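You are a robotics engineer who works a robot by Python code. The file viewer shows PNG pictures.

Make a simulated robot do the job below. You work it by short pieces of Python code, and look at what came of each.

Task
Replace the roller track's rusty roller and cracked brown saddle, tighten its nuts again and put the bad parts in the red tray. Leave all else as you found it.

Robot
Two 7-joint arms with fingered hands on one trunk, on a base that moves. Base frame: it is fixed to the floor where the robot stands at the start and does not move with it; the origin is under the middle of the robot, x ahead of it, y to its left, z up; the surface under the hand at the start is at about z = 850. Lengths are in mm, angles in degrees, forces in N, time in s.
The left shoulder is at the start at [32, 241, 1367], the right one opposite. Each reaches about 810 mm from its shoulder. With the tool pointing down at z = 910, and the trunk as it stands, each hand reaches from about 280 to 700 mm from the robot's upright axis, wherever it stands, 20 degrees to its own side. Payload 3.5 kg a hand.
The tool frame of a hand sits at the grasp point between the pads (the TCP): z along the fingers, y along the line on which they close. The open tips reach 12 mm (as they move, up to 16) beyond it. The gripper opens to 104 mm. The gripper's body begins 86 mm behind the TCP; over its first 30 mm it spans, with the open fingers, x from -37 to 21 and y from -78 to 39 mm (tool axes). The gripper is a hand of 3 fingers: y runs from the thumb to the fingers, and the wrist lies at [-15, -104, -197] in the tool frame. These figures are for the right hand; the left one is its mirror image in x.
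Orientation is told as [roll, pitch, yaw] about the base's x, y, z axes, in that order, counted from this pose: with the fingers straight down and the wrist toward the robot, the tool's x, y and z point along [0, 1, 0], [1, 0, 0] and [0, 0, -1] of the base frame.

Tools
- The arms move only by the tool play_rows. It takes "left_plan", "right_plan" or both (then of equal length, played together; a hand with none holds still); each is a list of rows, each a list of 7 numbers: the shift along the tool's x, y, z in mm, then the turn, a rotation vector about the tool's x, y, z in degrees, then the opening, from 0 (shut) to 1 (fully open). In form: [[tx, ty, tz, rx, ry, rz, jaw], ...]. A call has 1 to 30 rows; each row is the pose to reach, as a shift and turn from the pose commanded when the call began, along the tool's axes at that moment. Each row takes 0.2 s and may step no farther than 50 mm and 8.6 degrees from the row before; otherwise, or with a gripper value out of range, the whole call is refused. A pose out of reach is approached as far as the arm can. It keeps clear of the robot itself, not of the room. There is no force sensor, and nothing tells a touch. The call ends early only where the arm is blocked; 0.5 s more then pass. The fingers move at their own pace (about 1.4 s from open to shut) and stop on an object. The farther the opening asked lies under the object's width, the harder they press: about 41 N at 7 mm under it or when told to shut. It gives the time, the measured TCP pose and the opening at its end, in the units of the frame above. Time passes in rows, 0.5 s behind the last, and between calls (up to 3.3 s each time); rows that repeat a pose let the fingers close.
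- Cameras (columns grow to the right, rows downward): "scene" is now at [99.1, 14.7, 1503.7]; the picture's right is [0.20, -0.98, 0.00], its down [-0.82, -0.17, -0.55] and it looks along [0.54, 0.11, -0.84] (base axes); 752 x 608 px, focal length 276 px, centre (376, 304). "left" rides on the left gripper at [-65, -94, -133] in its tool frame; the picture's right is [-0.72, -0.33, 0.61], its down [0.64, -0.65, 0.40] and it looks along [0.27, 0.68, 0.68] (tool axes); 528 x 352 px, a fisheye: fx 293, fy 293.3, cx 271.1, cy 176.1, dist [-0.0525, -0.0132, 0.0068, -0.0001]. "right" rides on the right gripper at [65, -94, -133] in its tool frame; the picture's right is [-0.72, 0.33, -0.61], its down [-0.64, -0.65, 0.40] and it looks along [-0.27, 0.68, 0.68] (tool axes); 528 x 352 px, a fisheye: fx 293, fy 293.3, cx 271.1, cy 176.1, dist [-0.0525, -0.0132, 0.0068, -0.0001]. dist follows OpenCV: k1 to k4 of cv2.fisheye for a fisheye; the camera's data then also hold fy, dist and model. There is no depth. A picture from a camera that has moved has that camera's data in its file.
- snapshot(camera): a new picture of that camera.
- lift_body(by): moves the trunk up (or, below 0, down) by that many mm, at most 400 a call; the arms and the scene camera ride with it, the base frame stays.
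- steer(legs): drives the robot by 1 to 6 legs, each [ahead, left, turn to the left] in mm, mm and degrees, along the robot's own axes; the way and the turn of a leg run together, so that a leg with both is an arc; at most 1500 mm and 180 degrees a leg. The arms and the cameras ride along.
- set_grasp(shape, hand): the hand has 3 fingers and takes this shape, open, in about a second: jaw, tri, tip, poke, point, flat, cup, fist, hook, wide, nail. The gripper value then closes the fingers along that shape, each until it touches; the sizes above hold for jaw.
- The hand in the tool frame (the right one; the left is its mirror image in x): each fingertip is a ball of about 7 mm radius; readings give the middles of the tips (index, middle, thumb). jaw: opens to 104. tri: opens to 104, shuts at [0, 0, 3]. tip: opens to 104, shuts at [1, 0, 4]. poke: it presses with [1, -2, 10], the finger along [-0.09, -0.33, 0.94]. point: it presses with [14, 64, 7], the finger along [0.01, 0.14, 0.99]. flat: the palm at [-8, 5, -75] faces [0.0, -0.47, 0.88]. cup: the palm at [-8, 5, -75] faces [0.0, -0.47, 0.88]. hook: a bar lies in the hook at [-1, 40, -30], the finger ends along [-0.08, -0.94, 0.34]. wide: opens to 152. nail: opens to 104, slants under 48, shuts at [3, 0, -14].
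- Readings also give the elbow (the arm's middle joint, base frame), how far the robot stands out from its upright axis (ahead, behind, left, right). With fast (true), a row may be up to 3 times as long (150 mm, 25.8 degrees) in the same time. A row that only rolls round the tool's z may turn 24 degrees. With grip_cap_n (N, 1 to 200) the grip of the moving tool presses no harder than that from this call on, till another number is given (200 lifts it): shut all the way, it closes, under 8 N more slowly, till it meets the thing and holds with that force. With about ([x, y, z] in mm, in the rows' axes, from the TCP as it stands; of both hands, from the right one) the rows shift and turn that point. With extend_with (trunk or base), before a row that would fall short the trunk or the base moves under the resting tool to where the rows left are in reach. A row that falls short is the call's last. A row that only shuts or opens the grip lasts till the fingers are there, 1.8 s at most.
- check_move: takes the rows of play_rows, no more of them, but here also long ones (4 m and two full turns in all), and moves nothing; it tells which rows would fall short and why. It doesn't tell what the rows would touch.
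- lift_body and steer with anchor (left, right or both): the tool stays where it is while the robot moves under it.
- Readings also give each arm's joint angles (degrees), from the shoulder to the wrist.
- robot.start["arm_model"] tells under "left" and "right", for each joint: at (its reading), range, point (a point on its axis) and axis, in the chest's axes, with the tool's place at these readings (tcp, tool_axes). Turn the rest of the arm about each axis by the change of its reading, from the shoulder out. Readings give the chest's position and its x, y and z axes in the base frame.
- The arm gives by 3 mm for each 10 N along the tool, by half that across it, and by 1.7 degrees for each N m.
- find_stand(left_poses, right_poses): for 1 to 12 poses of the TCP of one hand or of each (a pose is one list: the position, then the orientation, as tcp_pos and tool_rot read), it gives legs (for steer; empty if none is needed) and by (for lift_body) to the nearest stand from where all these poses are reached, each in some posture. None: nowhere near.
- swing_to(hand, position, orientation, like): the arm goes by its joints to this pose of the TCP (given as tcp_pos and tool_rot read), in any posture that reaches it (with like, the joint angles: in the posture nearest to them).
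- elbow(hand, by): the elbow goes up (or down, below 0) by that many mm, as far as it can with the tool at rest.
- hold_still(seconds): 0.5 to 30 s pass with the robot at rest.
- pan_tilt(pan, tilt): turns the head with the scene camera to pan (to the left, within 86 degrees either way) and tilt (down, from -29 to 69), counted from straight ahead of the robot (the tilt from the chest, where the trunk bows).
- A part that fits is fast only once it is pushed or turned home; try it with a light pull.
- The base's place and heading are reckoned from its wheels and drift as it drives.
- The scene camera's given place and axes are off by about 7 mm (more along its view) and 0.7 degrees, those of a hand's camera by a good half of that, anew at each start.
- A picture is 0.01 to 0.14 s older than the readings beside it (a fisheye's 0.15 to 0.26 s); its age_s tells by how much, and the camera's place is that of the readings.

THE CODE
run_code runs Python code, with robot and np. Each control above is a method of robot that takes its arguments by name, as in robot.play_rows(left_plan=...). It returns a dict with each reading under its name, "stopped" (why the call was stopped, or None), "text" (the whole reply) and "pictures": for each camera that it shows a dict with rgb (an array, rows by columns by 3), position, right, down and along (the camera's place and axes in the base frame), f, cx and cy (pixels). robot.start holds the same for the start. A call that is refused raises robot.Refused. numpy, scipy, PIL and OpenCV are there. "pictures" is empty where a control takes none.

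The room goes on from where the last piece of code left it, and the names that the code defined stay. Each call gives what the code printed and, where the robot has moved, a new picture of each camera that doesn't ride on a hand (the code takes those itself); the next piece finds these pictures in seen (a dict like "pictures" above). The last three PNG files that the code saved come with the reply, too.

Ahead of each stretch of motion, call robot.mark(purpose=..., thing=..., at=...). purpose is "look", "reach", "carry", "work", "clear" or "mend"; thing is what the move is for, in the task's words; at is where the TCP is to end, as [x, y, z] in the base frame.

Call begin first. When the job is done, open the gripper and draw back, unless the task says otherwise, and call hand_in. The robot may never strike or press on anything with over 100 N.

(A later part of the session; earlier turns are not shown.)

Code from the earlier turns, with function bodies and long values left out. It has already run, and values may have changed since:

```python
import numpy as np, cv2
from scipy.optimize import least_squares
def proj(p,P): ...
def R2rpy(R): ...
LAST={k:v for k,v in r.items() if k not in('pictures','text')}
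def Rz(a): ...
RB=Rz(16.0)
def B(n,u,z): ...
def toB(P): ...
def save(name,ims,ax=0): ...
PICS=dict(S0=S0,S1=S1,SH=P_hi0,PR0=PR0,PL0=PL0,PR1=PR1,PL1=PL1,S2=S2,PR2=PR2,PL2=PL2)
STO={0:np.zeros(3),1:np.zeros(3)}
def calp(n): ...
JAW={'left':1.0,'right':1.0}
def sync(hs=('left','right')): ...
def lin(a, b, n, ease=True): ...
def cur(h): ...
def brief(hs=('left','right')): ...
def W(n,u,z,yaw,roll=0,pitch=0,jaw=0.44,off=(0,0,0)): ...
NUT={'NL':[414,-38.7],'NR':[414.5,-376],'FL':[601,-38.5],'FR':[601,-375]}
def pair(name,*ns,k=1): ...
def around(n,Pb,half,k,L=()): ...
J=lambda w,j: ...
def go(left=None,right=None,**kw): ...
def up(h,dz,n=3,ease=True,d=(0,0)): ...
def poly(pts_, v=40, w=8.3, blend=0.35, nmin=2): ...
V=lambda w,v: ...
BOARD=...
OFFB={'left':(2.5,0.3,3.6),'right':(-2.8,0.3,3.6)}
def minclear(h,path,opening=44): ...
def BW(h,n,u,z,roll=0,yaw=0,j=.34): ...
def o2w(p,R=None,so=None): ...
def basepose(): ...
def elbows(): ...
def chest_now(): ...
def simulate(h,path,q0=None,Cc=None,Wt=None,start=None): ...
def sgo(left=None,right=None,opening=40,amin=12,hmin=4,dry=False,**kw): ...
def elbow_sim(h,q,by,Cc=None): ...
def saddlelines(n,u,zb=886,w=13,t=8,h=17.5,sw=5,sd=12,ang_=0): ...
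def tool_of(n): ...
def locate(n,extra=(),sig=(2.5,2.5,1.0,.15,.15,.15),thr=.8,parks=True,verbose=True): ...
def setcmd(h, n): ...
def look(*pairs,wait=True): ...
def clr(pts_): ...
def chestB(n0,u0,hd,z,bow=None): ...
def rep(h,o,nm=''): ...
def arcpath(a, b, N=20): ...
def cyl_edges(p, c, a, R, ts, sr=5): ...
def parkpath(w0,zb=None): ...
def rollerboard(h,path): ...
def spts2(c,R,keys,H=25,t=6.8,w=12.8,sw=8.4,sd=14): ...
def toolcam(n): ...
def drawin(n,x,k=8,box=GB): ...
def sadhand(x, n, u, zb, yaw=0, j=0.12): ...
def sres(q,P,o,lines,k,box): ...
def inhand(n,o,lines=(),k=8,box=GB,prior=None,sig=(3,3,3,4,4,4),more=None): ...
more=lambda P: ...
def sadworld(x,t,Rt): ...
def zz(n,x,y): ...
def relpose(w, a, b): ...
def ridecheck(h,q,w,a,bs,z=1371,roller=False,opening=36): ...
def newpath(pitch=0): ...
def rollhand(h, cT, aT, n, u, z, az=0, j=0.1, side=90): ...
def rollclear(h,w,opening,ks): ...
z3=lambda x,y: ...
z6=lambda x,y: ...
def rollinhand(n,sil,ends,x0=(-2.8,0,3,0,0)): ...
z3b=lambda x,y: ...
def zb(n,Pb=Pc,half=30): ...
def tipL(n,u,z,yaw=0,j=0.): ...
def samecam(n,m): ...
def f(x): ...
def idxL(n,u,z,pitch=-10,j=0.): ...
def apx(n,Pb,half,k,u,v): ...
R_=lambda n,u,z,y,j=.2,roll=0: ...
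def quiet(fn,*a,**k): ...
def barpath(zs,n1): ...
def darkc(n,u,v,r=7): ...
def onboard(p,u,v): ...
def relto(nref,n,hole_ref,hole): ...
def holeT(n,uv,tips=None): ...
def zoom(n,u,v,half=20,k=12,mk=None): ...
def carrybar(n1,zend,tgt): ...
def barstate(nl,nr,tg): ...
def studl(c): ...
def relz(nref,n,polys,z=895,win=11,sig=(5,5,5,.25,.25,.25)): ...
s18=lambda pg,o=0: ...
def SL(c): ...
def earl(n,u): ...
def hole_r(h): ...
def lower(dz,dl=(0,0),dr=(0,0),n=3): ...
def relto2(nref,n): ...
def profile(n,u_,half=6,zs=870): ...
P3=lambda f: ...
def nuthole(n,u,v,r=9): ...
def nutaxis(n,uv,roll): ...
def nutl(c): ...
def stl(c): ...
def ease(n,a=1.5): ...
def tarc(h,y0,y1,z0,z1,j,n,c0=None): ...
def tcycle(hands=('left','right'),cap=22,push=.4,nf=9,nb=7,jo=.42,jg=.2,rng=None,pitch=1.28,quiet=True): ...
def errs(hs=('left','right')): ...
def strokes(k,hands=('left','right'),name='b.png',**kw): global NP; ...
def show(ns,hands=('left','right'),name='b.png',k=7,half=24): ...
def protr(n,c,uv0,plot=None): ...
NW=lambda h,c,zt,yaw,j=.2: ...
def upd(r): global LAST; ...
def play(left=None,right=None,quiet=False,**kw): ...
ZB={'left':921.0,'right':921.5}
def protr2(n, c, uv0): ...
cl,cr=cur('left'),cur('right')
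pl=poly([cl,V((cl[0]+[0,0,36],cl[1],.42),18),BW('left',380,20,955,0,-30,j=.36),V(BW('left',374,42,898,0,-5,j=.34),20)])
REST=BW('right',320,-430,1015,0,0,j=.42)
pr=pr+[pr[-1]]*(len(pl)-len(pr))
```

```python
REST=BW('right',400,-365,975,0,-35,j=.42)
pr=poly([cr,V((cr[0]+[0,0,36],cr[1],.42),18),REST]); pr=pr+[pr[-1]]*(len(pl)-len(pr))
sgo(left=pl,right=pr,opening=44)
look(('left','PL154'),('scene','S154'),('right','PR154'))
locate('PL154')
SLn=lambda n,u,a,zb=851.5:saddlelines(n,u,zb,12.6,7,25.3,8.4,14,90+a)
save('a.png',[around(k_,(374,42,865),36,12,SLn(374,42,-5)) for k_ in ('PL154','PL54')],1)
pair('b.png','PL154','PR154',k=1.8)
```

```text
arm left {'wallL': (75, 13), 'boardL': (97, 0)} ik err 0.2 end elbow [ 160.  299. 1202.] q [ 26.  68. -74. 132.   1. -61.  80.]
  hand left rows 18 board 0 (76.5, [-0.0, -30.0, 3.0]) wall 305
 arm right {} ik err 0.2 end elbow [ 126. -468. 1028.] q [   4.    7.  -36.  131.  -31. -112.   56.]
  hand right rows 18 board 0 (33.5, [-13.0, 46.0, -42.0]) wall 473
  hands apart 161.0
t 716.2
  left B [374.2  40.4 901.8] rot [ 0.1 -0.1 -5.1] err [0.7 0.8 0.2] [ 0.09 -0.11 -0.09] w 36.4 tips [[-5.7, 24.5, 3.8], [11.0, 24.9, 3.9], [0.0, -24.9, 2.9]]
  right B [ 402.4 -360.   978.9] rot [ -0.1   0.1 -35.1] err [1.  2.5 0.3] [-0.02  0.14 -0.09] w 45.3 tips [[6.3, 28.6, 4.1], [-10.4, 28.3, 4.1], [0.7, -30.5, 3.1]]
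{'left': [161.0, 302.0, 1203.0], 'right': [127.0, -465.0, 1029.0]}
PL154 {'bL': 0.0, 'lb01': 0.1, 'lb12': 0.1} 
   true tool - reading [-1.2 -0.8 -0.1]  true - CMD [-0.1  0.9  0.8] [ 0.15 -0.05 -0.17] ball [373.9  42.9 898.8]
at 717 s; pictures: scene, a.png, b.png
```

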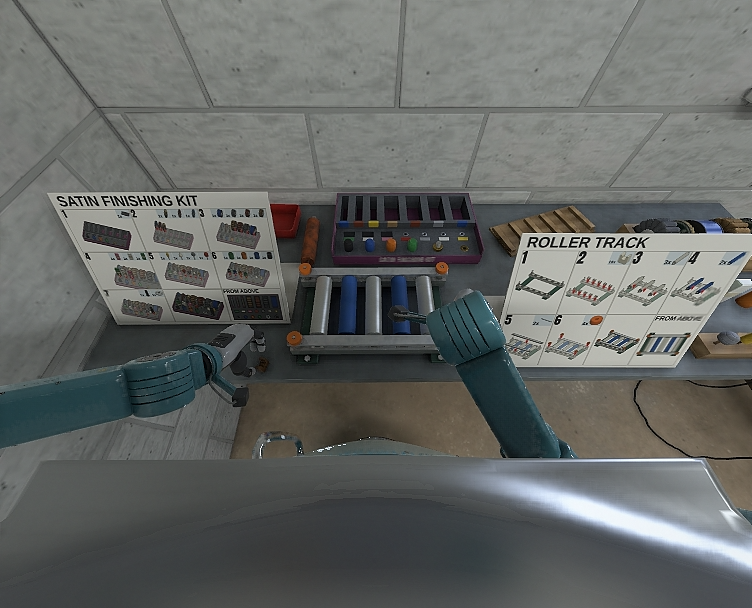

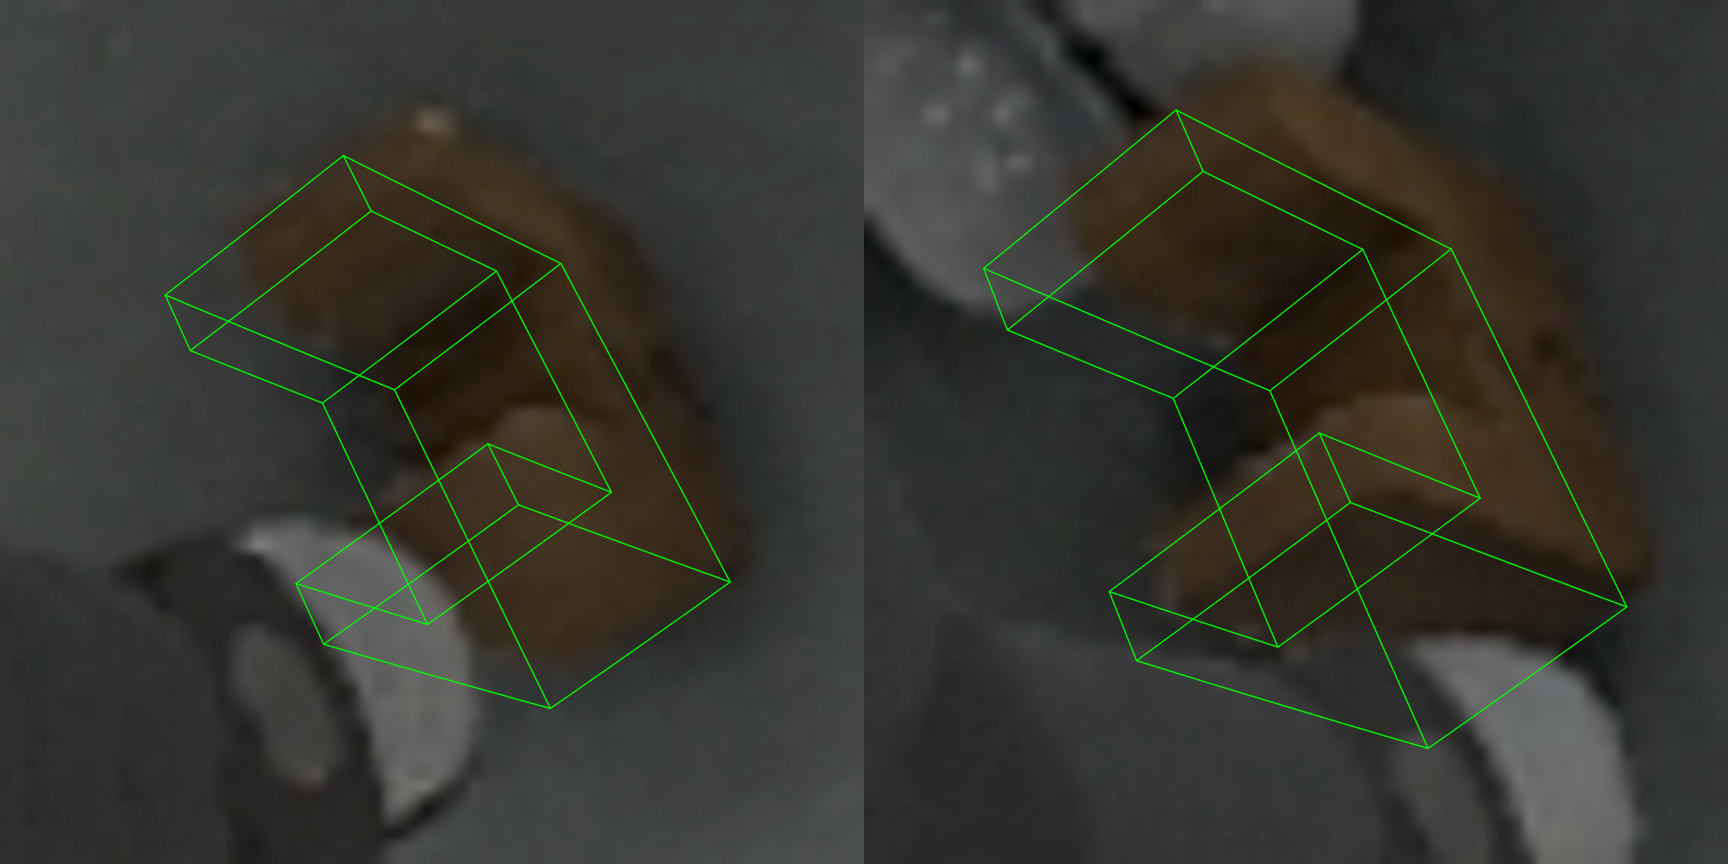

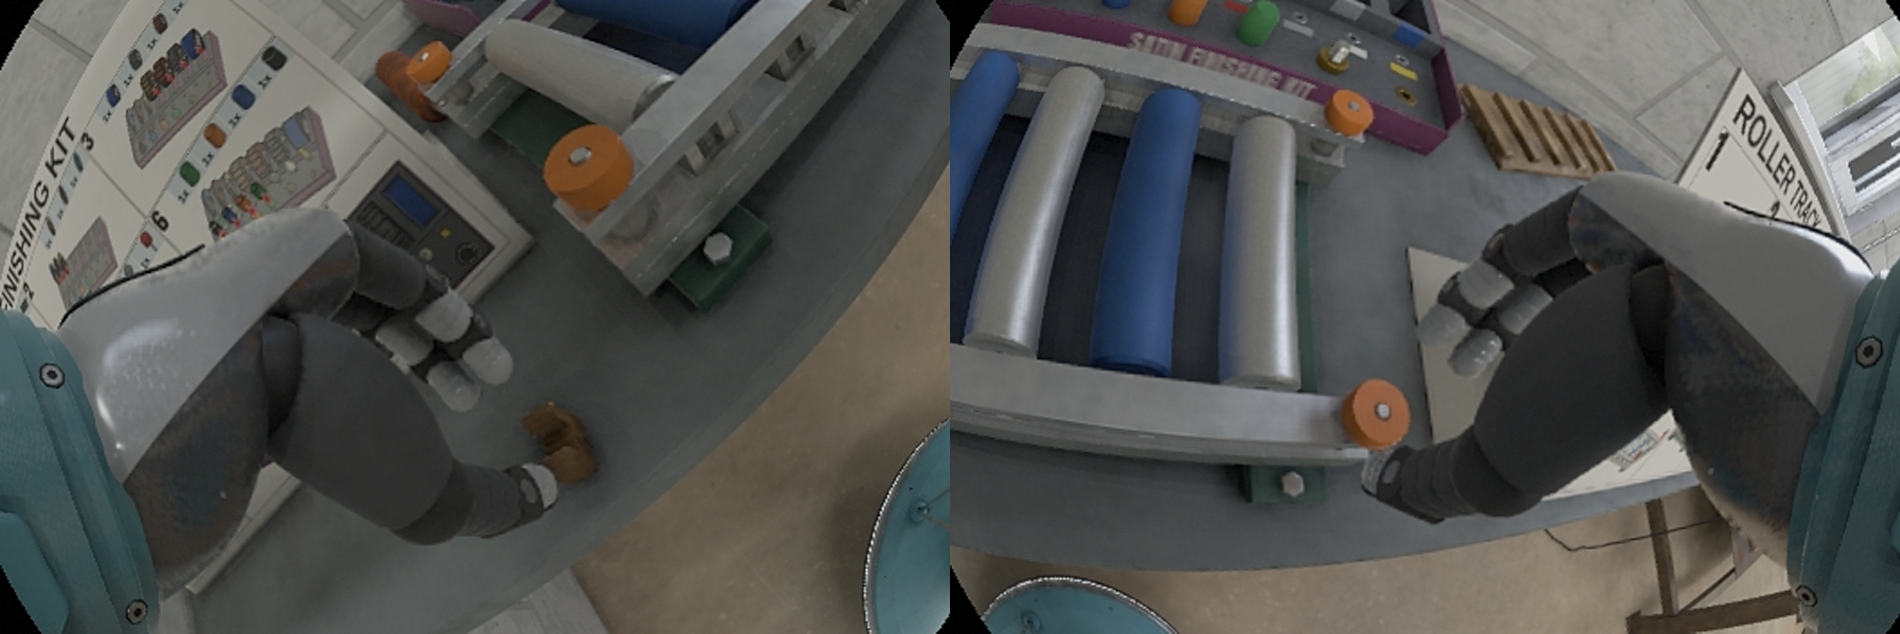

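```python
ob=[((12.6,7,25.3),(238,240)),((12.6,-7,25.3),(425,110)),((-8.4,-7,25.3),(548,405)),((-12.6,-7,0),(755,555)),((-12.6,7,0),(565,668))]
Pm=np.array([o[0] for o in ob],float); Um=np.array([apx('PL154',(374,42,865),36,12,*o[1]) for o in ob]); p_=calp('PL154')
s_=least_squares(lambda x:(proj(p_,(Pm@Rz(x[2]).T+[x[0],x[1],851.5])@RB.T)-Um).ravel(),[375,38,-5]); print(s_.x.round(1),np.abs(s_.fun).max().round(1))
sn,su,sa=s_.x; setcmd('left','PL154')
g=W(sn,su,864,sa,jaw=.34,off=(1.5,.3,3.6)); m_=(g[0]+[0,0,22],g[1],.34)
pl=lin(cur('left'),m_,2,False)+lin(m_,g,3)
sgo(left=pl+[g,J(g,.12)],opening=36,grip_cap_n=15)
look(('left','PL155'),wait=False)
robot.mark(purpose='carry',thing='cracked brown saddle',at=B(805,70,868).tolist())
assert 14<LAST['left_width']<27
go(left=up('left',30,3))
look(('left','PL156')); brief(['left'])
save('a.png',[zoom('PL155',280,238,40,10,[]),zoom('PL156',280,238,40,10,[])],1)
```

```text
[373.9  37.8 -11.3] 1.1
 arm left {'wallL': (89, 0), 'bench': (113, 4)} ik err 0.1 end elbow [ 162.  294. 1193.] q [ 26.  66. -77. 125.  -2. -52.  77.]
  hand left rows 7 board 4 (66.5, [12.0, 38.0, -18.0]) wall 330
t 719.0
  left B [374.1  36.2 868. ] rot [  0.2   0.  -11.2] err [ 0.7 -0.2  0.4] [ 0.2  -0.04  0.14] w 21.4 tips [[-7.0, 10.1, 0.7], [11.2, 20.1, 3.9], [-1.4, -13.0, 1.1]]
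{'left': [160.0, 298.0, 1193.0], 'right': [127.0, -465.0, 1029.0]}
t 720.0
  left B [373.9  36.8 898.7] rot [  0.2   0.  -11.7] err [0.6 0.4 1.1] [ 0.2  -0.04 -0.36] w 19.1 tips [[-6.0, 9.9, 2.3], [11.2, 20.1, 3.9], [-1.7, -13.6, 1.9]]
  left B [373.9  36.8 898.4] rot [  0.2   0.1 -11.7] err [0.6 0.4 0.8] [ 0.22  0.06 -0.36] w 19.0 tips [[-6.0, 9.9, 2.3], [11.2, 20.1, 3.9], [-1.0, -12.9, 2.0]]
at 721 s; pictures: scene, a.png
```

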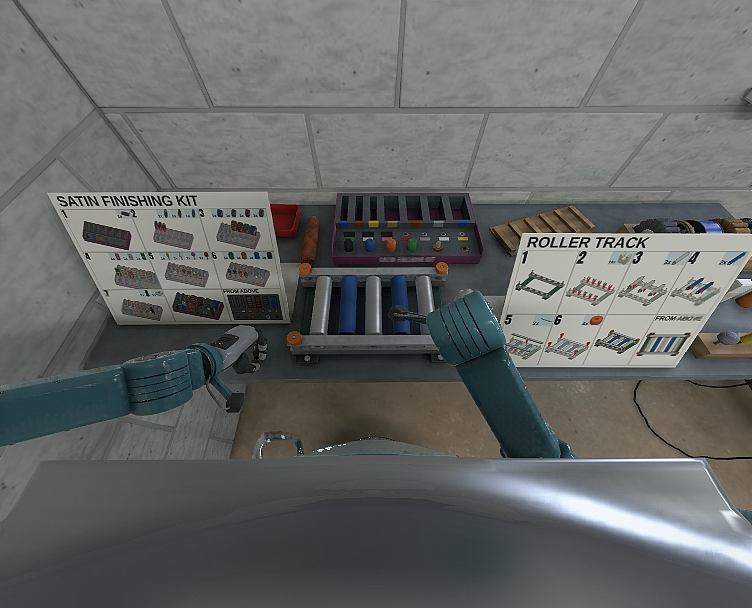

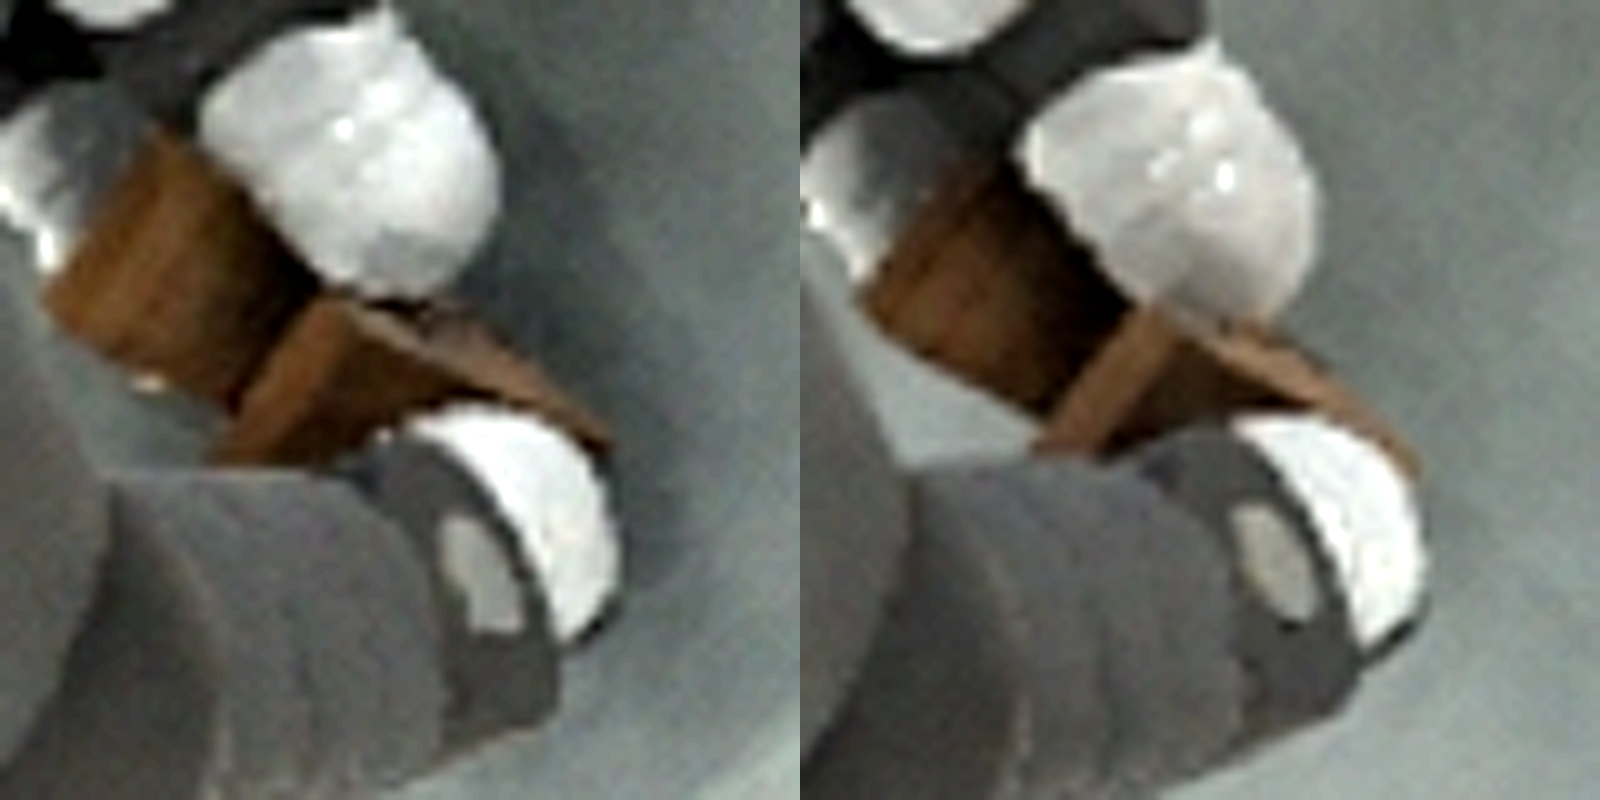

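```python
look(('left','PL157'),('scene','PS157'),wait=False)
brief(); print(basepose(),elbows(),LAST['left_joint angles'],LAST['right_joint angles'])
from PIL import Image
Image.fromarray(PICS['PL157']['rgb']).resize((1056,704)).save('a.png')
Image.fromarray(PICS['PS157']['rgb']).resize((1504,1216)).save('b.png')
Image.fromarray(PICS['PL110']['rgb']).resize((1056,704)).save('c.png')
```

```text
left B [373.9  36.8 898.4] rot [  0.2   0.1 -11.7] err [0.6 0.4 0.8] [ 0.22  0.06 -0.36] w 19.0 tips [[-6.0, 9.9, 2.3], [11.2, 20.1, 3.9], [-1.0, -12.9, 2.0]]
  right B [ 402.4 -360.   978.9] rot [ -0.1   0.1 -35.1] err [1.  2.5 0.3] [-0.02  0.14 -0.09] w 45.3 tips [[6.3, 28.6, 4.1], [-10.4, 28.3, 4.1], [0.7, -30.5, 3.1]]
(np.float64(58.2), np.float64(-211.9), np.float64(-0.09)) {'left': [162.0, 303.0, 1206.0], 'right': [127.0, -465.0, 1029.0]} [27.3, 68.5, -75.7, 130.4, 2.3, -54.7, 74.4] [4.5, 6.0, -36.6, 130.5, -31.7, -112.2, 55.8]
at 721 s; pictures: a.png, b.png, c.png
```

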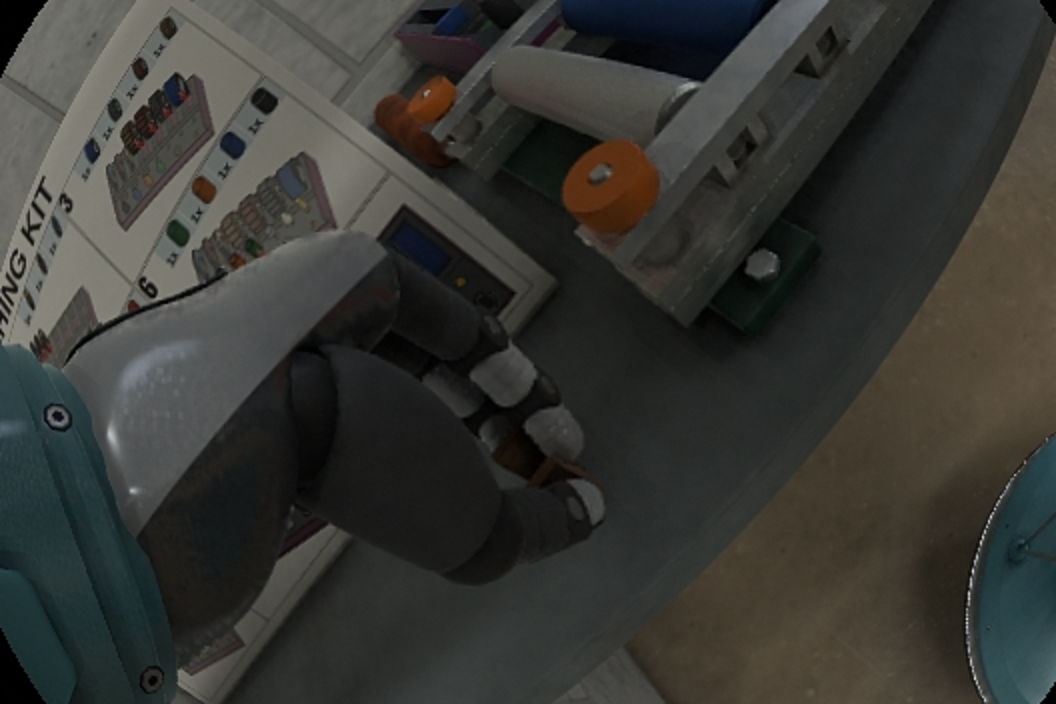

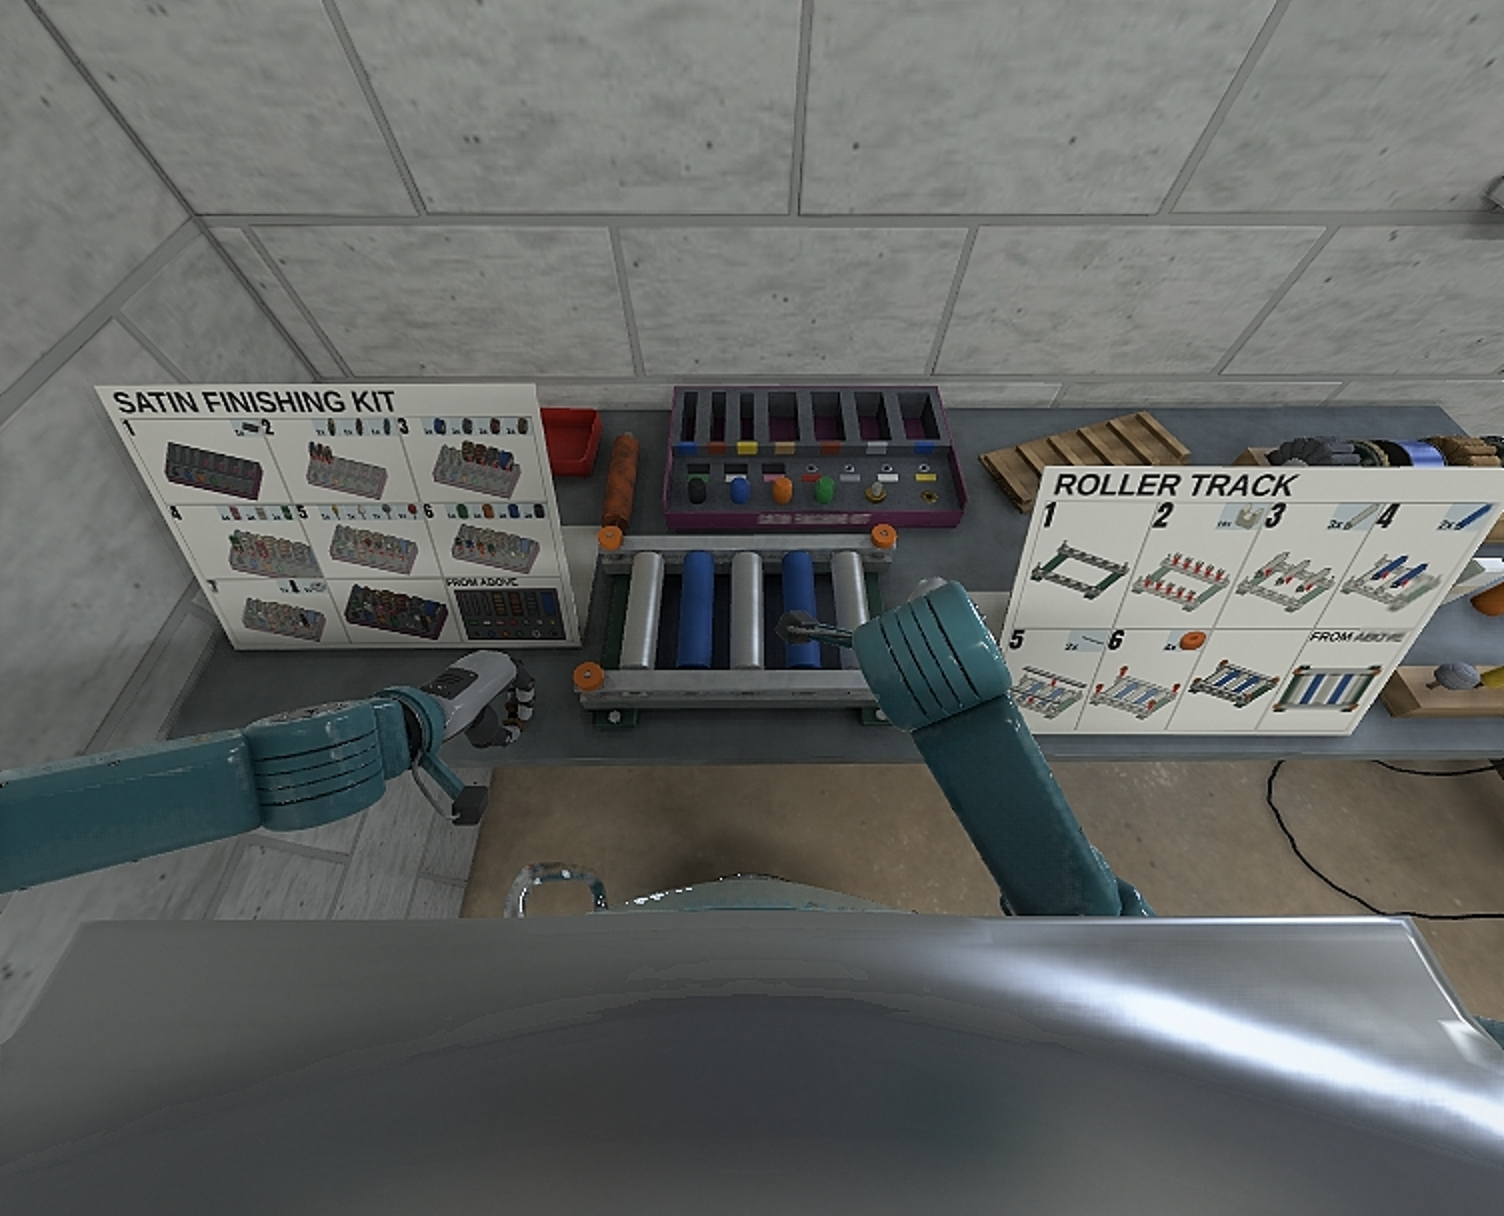

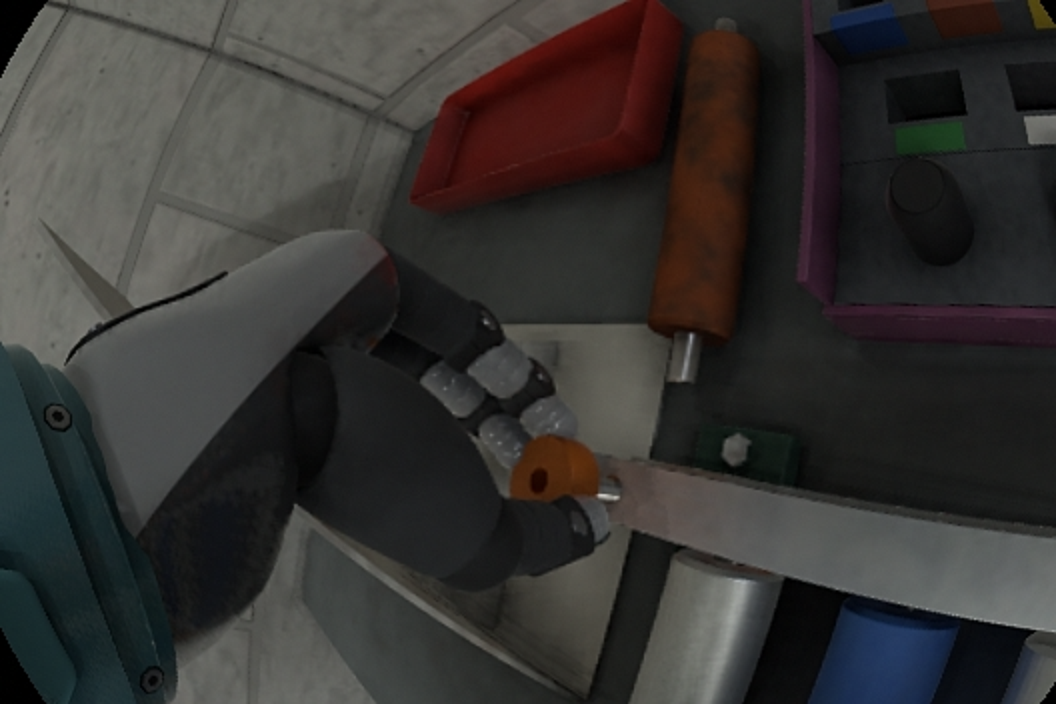

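```python
a=tuple(float(x) for x in basepose()); b=(150,160,-66)
q0=np.array(LAST['left_joint angles']); qr=np.array(LAST['right_joint angles'])
print('chest',toB(chest_now()[1]).round(1))
for (n,u,z,yaw) in [(458,-81,1010,-24),(458,-81,1050,-24),(430,-60,1010,-24),(430,-60,1050,-24),(420,-30,1050,-24),(480,-70,1050,-24)]:
    w=BW('left',n,u,z-42,0,yaw,.12)
    path=poly([cur('left'),BW('left',378,32,940,0,-12,.12),w],v=30)
    o=simulate('left',path); q=o[-1][0]; print((n,u,z,yaw),'elbow',o[-1][1][3].round(),q.round(),'at L',toB(relpose(w,a,b)[0]).round())
    w2=(w[0]+[0,0,42],w[1],w[2])
    ridecheck('left',q,w2,a,[b],z=1372,opening=20)
wr=cur('right'); ridecheck('right',qr,(wr[0]+[0,0,42],wr[1],wr[2]),a,[b],z=1372,opening=45); print(toB(relpose(wr,a,b)[0]).round())
```

```text
chest [  76.2 -209.2 1329.7]
(458, -81, 1010, -24) elbow [ 263.  233. 1175.] [ 48.  47. -73. 125.  27. -69.  54.] at L [ 430. -151.  972.]
   ride left {'boardL': (36, 23), 'bench': (72, 23)}
(458, -81, 1050, -24) elbow [ 272.  236. 1189.] [ 52.  48. -71. 129.  32. -74.  54.] at L [ 430. -151. 1012.]
   ride left {'boardL': (51, 22), 'bench': (112, 23)}
(430, -60, 1010, -24) elbow [ 240.  255. 1183.] [ 45.  53. -73. 131.  24. -68.  56.] at L [ 438. -117.  972.]
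   ride left {'wallL': (103, 7), 'boardL': (44, 22), 'bench': (72, 23)}
(430, -60, 1050, -24) elbow [ 248.  259. 1198.] [ 49.  54. -71. 136.  31. -73.  55.] at L [ 438. -117. 1012.]
   ride left {'wallL': (104, 8), 'boardL': (59, 22), 'bench': (112, 23)}
(420, -30, 1050, -24) elbow [ 223.  283. 1217.] [ 48.  61. -70. 138.  32. -68.  54.] at L [ 461.  -96. 1012.]
   ride left {'wallL': (71, 8), 'boardL': (77, 21), 'bench': (112, 23)}
(480, -70, 1050, -24) elbow [ 274.  239. 1197.] [ 53.  49. -70. 125.  35. -70.  51.] at L [ 449. -167. 1012.]
   ride left {'boardL': (58, 22), 'bench': (112, 23)}
   ride right {'boardR': (75, 0), 'bench': (79, 5)}
[ 153. -215.  979.]
at 721 s; pictures: none, as the robot has not moved
```

```python
w=BW('left',440,-60,1035-42,0,-24,.12)
pathA=poly([cur('left'),BW('left',378,32,940,0,-12,.12),w],v=30)
o=simulate('left',pathA); q=o[-1][0]; w2=(w[0]+[0,0,42],w[1],w[2]); ridecheck('left',q,w2,a,[b],z=1372,opening=20)
wL=relpose(w2,a,b); Cc=chestB(150,160,-66,1372); print(toB(wL[0]).round())
for yawT in (-90,-70,-50):
    p=poly([wL,BW('left',560,-140,1020,0,-90,.12),BW('left',735,-150,1005,0,-90,.12),BW('left',790,-20,975,0,-90,.12),BW('left',815,80,940,0,yawT,.12),BW('left',815,80,875,0,yawT,.12)],v=35)
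    o=simulate('left',p,q0=q,Cc=Cc); rep('left',o,str(yawT)); print(minclear('left',p,20),[round(clr(x[1])) for x in o])
```

```text
ride left {'wallL': (107, 8), 'boardL': (54, 22), 'bench': (97, 23)}
[ 442. -126. 1039.]
   -90 clear 61@0/20 err 0.0 margin 9 elbow [ 658.  299. 1267.] q [ 19.  73. -61.  58. 155. -32. -94.]
(10, (33.5, [-65.0, -97.0, -137.0])) [61, 74, 85, 84, 71, 64, 66, 77, 94, 105, 110, 113, 102, 90, 83, 75, 68, 65, 65, 65]
   -70 clear 61@0/19 err 0.2 margin 8 elbow [ 660.  314. 1285.] q [ 15.  77. -61.  71. 156. -11. -75.]
(9, (32.5, [-65.0, -97.0, -137.0])) [61, 75, 87, 81, 69, 64, 69, 83, 99, 107, 111, 107, 95, 85, 71, 62, 64, 72, 66]
   -50 clear 56@20/21 err 0.0 margin 15 elbow [ 664.  313. 1296.] q [ 22.  79. -72.  80.   8. -10.  91.]
(9, (33.0, [-65.0, -97.0, -137.0])) [61, 75, 87, 81, 69, 64, 68, 82, 98, 107, 111, 109, 96, 88, 77, 69, 63, 58, 63, 61, 56]
at 721 s; pictures: none, as the robot has not moved
```

```python
robot.mark(purpose='carry',thing='cracked brown saddle',at=[float(x) for x in B(812,80,872)])
r=upd(robot.lift_body(by=42)); sync(); print(r['stopped'],r['clock'],toB(chest_now()[1]).round(1),elbows(),LAST['left_joint angles']); brief()
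w=BW('left',440,-60,1035,0,-24,.12)
c=cur('left'); pathA=poly([c,(c[0]+RB@[8,-10,45],c[1],.12),w],v=30)
o=simulate('left',pathA); rep('left',o); ridecheck('left',o[-1][0],w,a,[b],z=toB(chest_now()[1])[2],opening=20)
sgo(left=pathA,opening=20,dry=True)
```

```text
None 721.7 [  70.5 -208.4 1371.5] {'left': [116.0, 289.0, 1215.0], 'right': [129.0, -467.0, 1072.0]} [3.8, 62.8, -47.9, 129.5, 7.3, -55.5, 59.2]
  left B [372.4  36.9 939.5] rot [  0.2   0.1 -11.8] err [0. 0. 0.] [0. 0. 0.] w 17.6 tips [[-6.0, 9.9, 2.3], [11.2, 20.1, 3.9], [-0.1, -13.9, 1.4]]
  right B [ 402.8 -360.1 1020.9] rot [ -0.1   0.1 -35.1] err [0. 0. 0.] [0. 0. 0.] w 45.3 tips [[6.3, 28.6, 4.1], [-10.4, 28.3, 4.1], [0.7, -30.5, 3.1]]
    clear 96@1/7 err 0.0 margin 8 elbow [ 214.  233. 1180.] q [ 30.  46. -50. 131.  28. -77.  41.]
   ride left {'wallL': (115, 10), 'boardL': (-2, 23), 'bench': (97, 23)}
 arm left {'wallL': (96, 1)} ik err 0.0 end elbow [ 214.  233. 1180.] q [ 30.  46. -50. 131.  28. -77.  41.]
  hand left rows 7 board 4 (111.3, [12.0, 30.0, -18.0]) wall 333
at 722 s; pictures: scene
```

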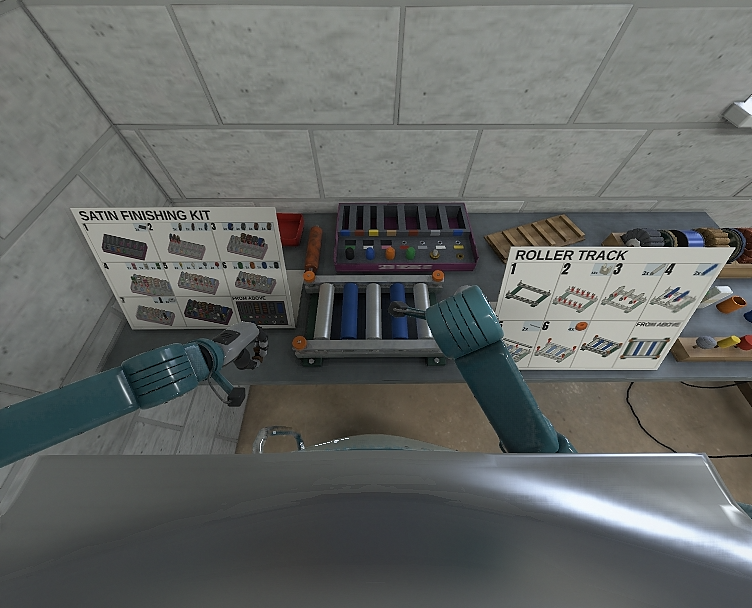

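```python
look(('left','PL158'),wait=False)
A_=PICS['PL157']['rgb'][170:290,210:330]; B_=PICS['PL158']['rgb'][170:290,210:330]
Image.fromarray(np.clip(np.concatenate([A_,B_],1).astype(float)*2,0,255).astype(np.uint8)).resize((1440,720),Image.BICUBIC).save('a.png')
zc=toB(chest_now()[1])[2]
for (n,u,z,yaw) in [(440,-60,1035,-24),(440,-40,1050,-24),(450,-30,1060,-24),(460,-30,1070,-24),(440,-10,1070,-24)]:
    w=BW('left',n,u,z,0,yaw,.12); c=cur('left'); pathA=poly([c,(c[0]+RB@[8,-10,45],c[1],.12),w],v=30); o=simulate('left',pathA)
    print((n,u,z,yaw),toB(relpose(w,a,b)[0]).round(),minclear('left',pathA,20))
    for by in (0,40,70):
        q,e=elbow_sim('left',o[-1][0],by) if by else (o[-1][0],o[-1][1][3].round()); print('  by',by,e,q.round(),end=''); ridecheck('left',q,w,a,[b],z=zc,opening=20)
```

```text
(440, -60, 1035, -24) [ 442. -126. 1039.] (4, (111.3, [12.0, 30.0, -18.0]))
  by 0 [ 214.  233. 1180.] [ 30.  46. -50. 131.  28. -77.  41.]   ride left {'wallL': (115, 10), 'boardL': (-2, 23), 'bench': (97, 23)}
  by 40 [ 238.  251. 1220.] [ 43.  51. -65. 131.  30. -72.  51.]   ride left {'wallL': (109, 8), 'boardL': (37, 23), 'bench': (97, 23)}
  by 70 [ 255.  257. 1250.] [ 54.  53. -78. 131.  30. -68.  57.]   ride left {'wallL': (109, 6), 'boardL': (67, 22), 'bench': (97, 23)}
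(440, -40, 1050, -24) [ 460. -118. 1054.] (5, (113.1, [11.0, 18.0, 4.0]))
  by 0 [ 209.  250. 1197.] [ 31.  50. -48. 133.  33. -76.  40.]   ride left {'wallL': (97, 10), 'boardL': (13, 23), 'bench': (112, 23)}
  by 40 [ 229.  266. 1237.] [ 44.  56. -63. 133.  34. -70.  49.]   ride left {'wallL': (91, 8), 'boardL': (53, 22), 'bench': (112, 23)}
  by 70 [ 243.  273. 1267.] [ 55.  58. -77. 133.  34. -66.  56.]   ride left {'wallL': (91, 8), 'boardL': (83, 21), 'bench': (112, 23)}
(450, -30, 1060, -24) [ 473. -123. 1064.] (6, (107.3, [11.0, 18.0, 4.0]))
  by 0 [ 212.  256. 1206.] [ 32.  52. -47. 132.  36. -75.  39.]   ride left {'wallL': (93, 9), 'boardL': (22, 23), 'bench': (122, 23)}
  by 40 [ 229.  271. 1246.] [ 45.  57. -62. 132.  38. -69.  47.]   ride left {'wallL': (86, 7), 'boardL': (62, 21), 'bench': (122, 23)}
  by 70 [ 242.  278. 1276.] [ 57.  60. -76. 132.  38. -65.  53.]   ride left {'wallL': (85, 7), 'boardL': (93, 21), 'bench': (122, 23)}
(460, -30, 1070, -24) [ 478. -132. 1074.] (7, (103.7, [11.0, 18.0, 4.0]))
  by 0 [ 220.  253. 1208.] [ 35.  51. -46. 131.  39. -76.  38.]   ride left {'wallL': (100, 9), 'boardL': (24, 23)}
  by 40 [ 235.  269. 1249.] [ 47.  56. -61. 131.  40. -70.  46.]   ride left {'wallL': (91, 7), 'boardL': (65, 21)}
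  by 70 [ 246.  275. 1279.] [ 59.  59. -74. 131.  41. -66.  51.]   ride left {'wallL': (89, 6), 'boardL': (95, 21)}
(440, -10, 1070, -24) [ 488. -106. 1074.] (0, (113.6, [12.0, 30.0, -18.0]))
  by 0 [ 198.  275. 1224.] [ 31.  57. -44. 135.  40. -73.  39.]   ride left {'wallL': (70, 9), 'boardL': (40, 22)}
  by 40 [ 213.  288. 1264.] [ 45.  63. -61. 135.  40. -67.  47.]   ride left {'wallL': (64, 8), 'boardL': (80, 21)}
  by 70 [ 224.  293. 1294.] [ 59.  65. -77. 135.  40. -62.  53.]   ride left {'wallL': (64, 7), 'boardL': (100, 9)}
at 722 s; pictures: a.png
```

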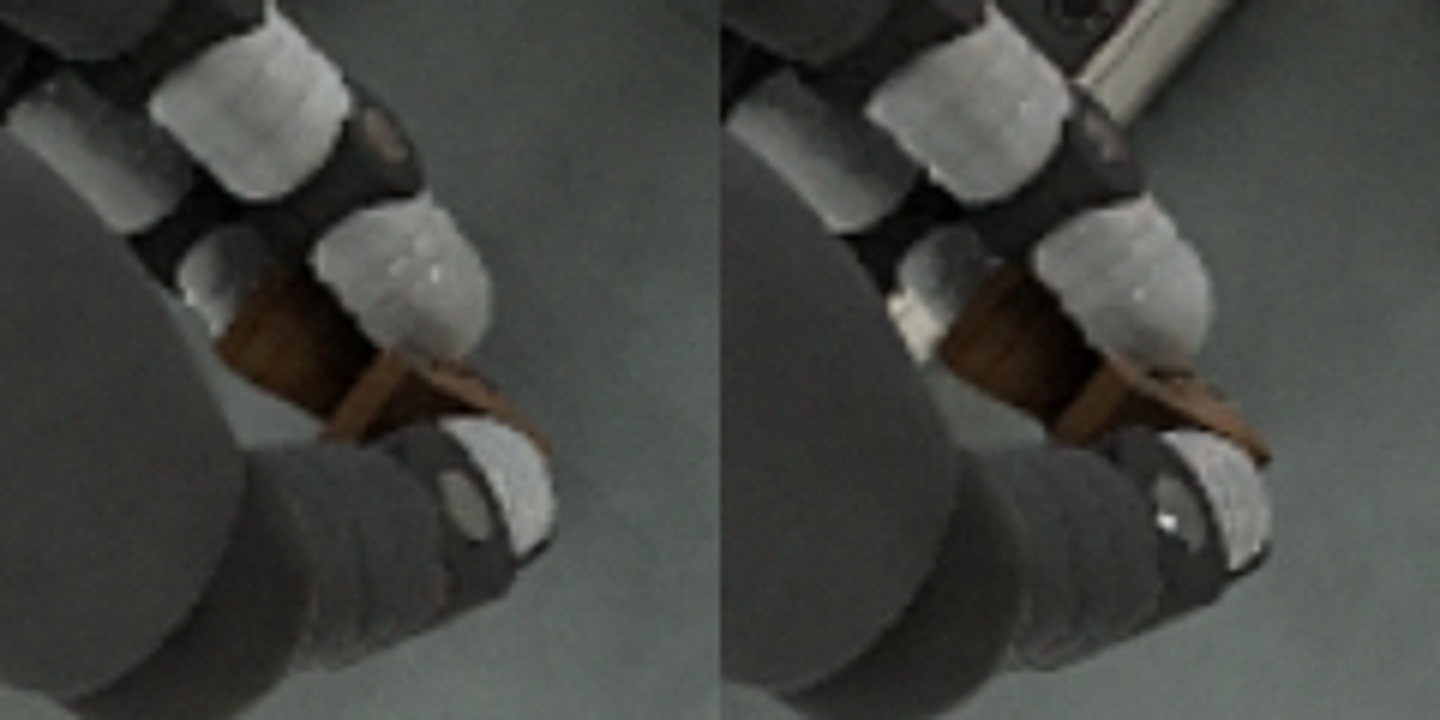

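```python
r=upd(robot.hold_still(seconds=0.5)); print(r['text']); print(JAW)
look(('left','PL159'),wait=False)
ims=[PICS[n]['rgb'][170:290,210:330] for n in ('PL157','PL158','PL159')]
Image.fromarray(np.clip(np.concatenate(ims,1).astype(float)*2,0,255).astype(np.uint8)).resize((1800,600),Image.BICUBIC).save('a.png')
```

```text
clock: 722.2
left_tcp_pos: [361.1, 141.2, 939.6]
left_tool_rot: [0.2, 0.1, 4.3]
left_width: 17.9
left_shape: jaw
left_fingertips: [[-6.0, 9.9, 2.3], [11.2, 20.1, 3.9], [-0.1, -13.9, 1.4]]
left_joint angles: [3.9, 62.8, -48.0, 129.5, 7.3, -55.5, 59.3]
left_elbow: [44.9, 312.4, 1214.6]
right_tcp_pos: [500.3, -231.9, 1021.4]
right_tool_rot: [-0.1, 0.1, -19.0]
right_width: 45.3
right_shape: jaw
right_fingertips: [[6.3, 28.6, 4.1], [-10.4, 28.3, 4.1], [0.7, -30.5, 3.1]]
right_joint angles: [4.6, 6.1, -36.3, 129.4, -30.9, -112.1, 56.1]
right_elbow: [266.5, -410.6, 1071.8]
trunk travel left (down, up): [-466.0, 288.0]
robot x, y, heading: [128.1, -185.1, 16.0]
stands out: [397.0, 240.0, 572.0, 328.0]
chest position: [138.9, -178.4, 1371.6]
chest axes: [[0.9612, 0.2737, -0.0333], [-0.2739, 0.9618, 0.0], [0.032, 0.0091, 0.9994]]
head pan, tilt: [0.1, 57.9]
{'left': 0.12, 'right': 0.42}
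at 722 s; pictures: scene, a.png
```

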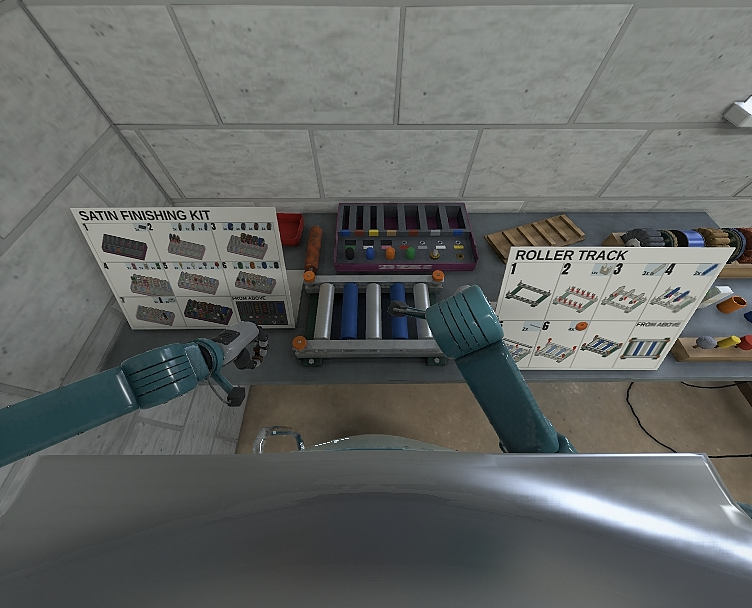

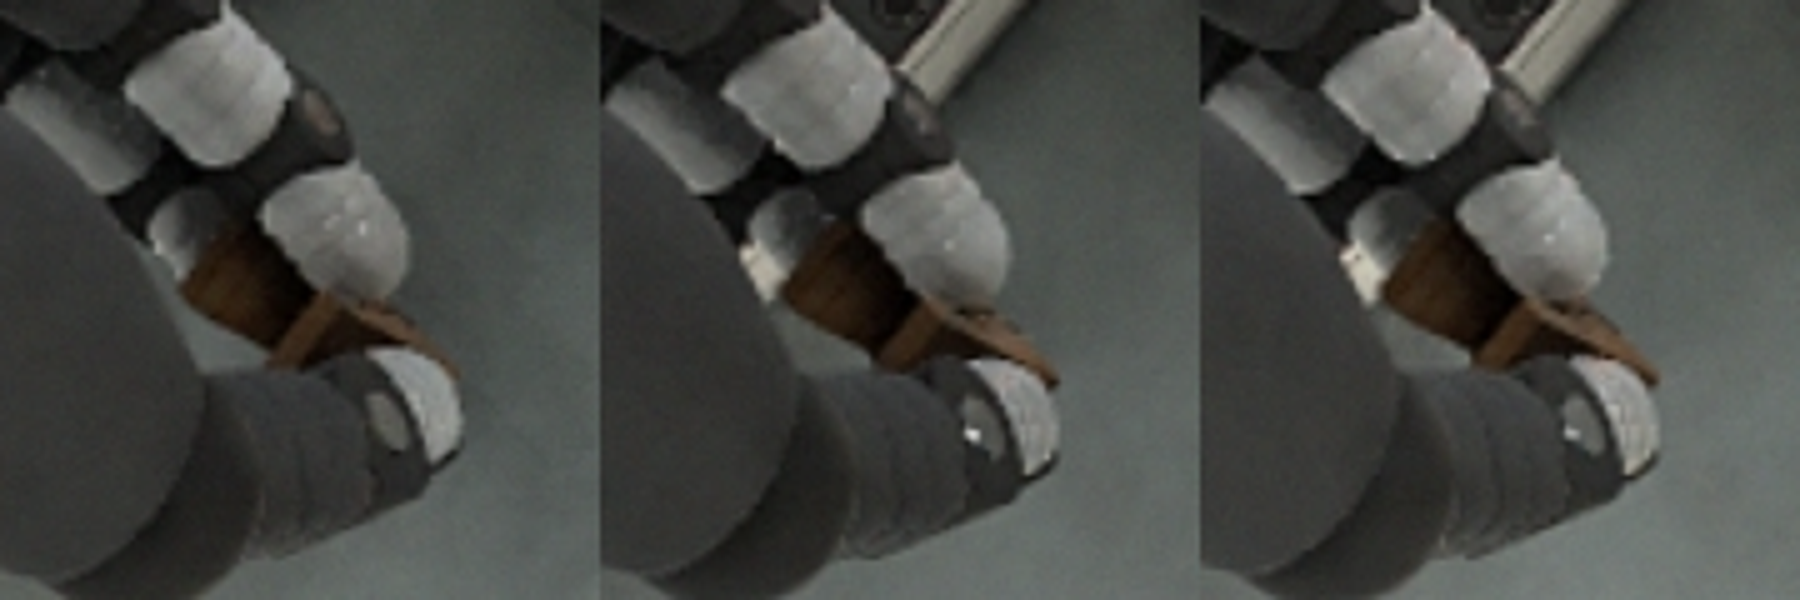

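```python
w=BW('left',445,-45,1040,0,-24,.12); c=cur('left'); pathA=poly([c,(c[0]+RB@[25,-20,40],c[1],.12),w],v=28)
sgo(left=pathA,opening=20)
look(('left','PL160'))
q0=np.array(LAST['left_joint angles']); 
for by in (0,40,55,70):
    q,e=elbow_sim('left',q0,by) if by else (q0,None); print('  by',by,e,q.round(),end=''); ridecheck('left',q,cur('left'),a,[b],z=zc,opening=20)
print([toB(relpose(cur('left'),a,s)[0]).round().tolist() for s in arcpath(a,b,6)])
ims=[PICS[n]['rgb'][170:290,210:330] for n in ('PL157','PL159','PL160')]
Image.fromarray(np.clip(np.concatenate(ims,1).astype(float)*2,0,255).astype(np.uint8)).resize((1800,600),Image.BICUBIC).save('a.png')
```

```text
arm left {'wallL': (100, 0)} ik err 0.0 end elbow [ 211.  244. 1191.] q [ 30.  49. -49. 131.  31. -75.  40.]
  hand left rows 7 board 4 (103.2, [12.0, 30.0, -18.0]) wall 334
t 724.1
  left B [ 445.6  -45.8 1045. ] rot [ -0.1   0.  -23.8] err [1.8 1.4 1.4] [-0.09  0.04  0.21] w 16.9 tips [[-6.4, 9.8, 2.0], [11.2, 20.1, 3.9], [-0.1, -13.9, 1.4]]
{'left': [210.0, 243.0, 1189.0], 'right': [129.0, -467.0, 1072.0]}
  by 0 None [ 30.  49. -48. 130.  32. -75.  39.]   ride left {'wallL': (103, 9), 'boardL': (6, 23), 'bench': (102, 23)}
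  by 40 [ 231.  261. 1230.] [ 43.  54. -64. 130.  33. -69.  49.]   ride left {'wallL': (97, 8), 'boardL': (46, 22), 'bench': (102, 23)}
  by 55 [ 239.  264. 1245.] [ 48.  55. -70. 130.  33. -67.  52.]   ride left {'wallL': (97, 8), 'boardL': (61, 21), 'bench': (102, 23)}
  by 70 [ 247.  267. 1260.] [ 54.  56. -77. 130.  33. -65.  55.]   ride left {'wallL': (97, 6), 'boardL': (76, 21), 'bench': (102, 23)}
[[452.0, -58.0, 1044.0], [458.0, -71.0, 1044.0], [462.0, -84.0, 1044.0], [463.0, -98.0, 1044.0], [462.0, -111.0, 1044.0], [458.0, -125.0, 1044.0]]
at 725 s; pictures: scene, a.png
```

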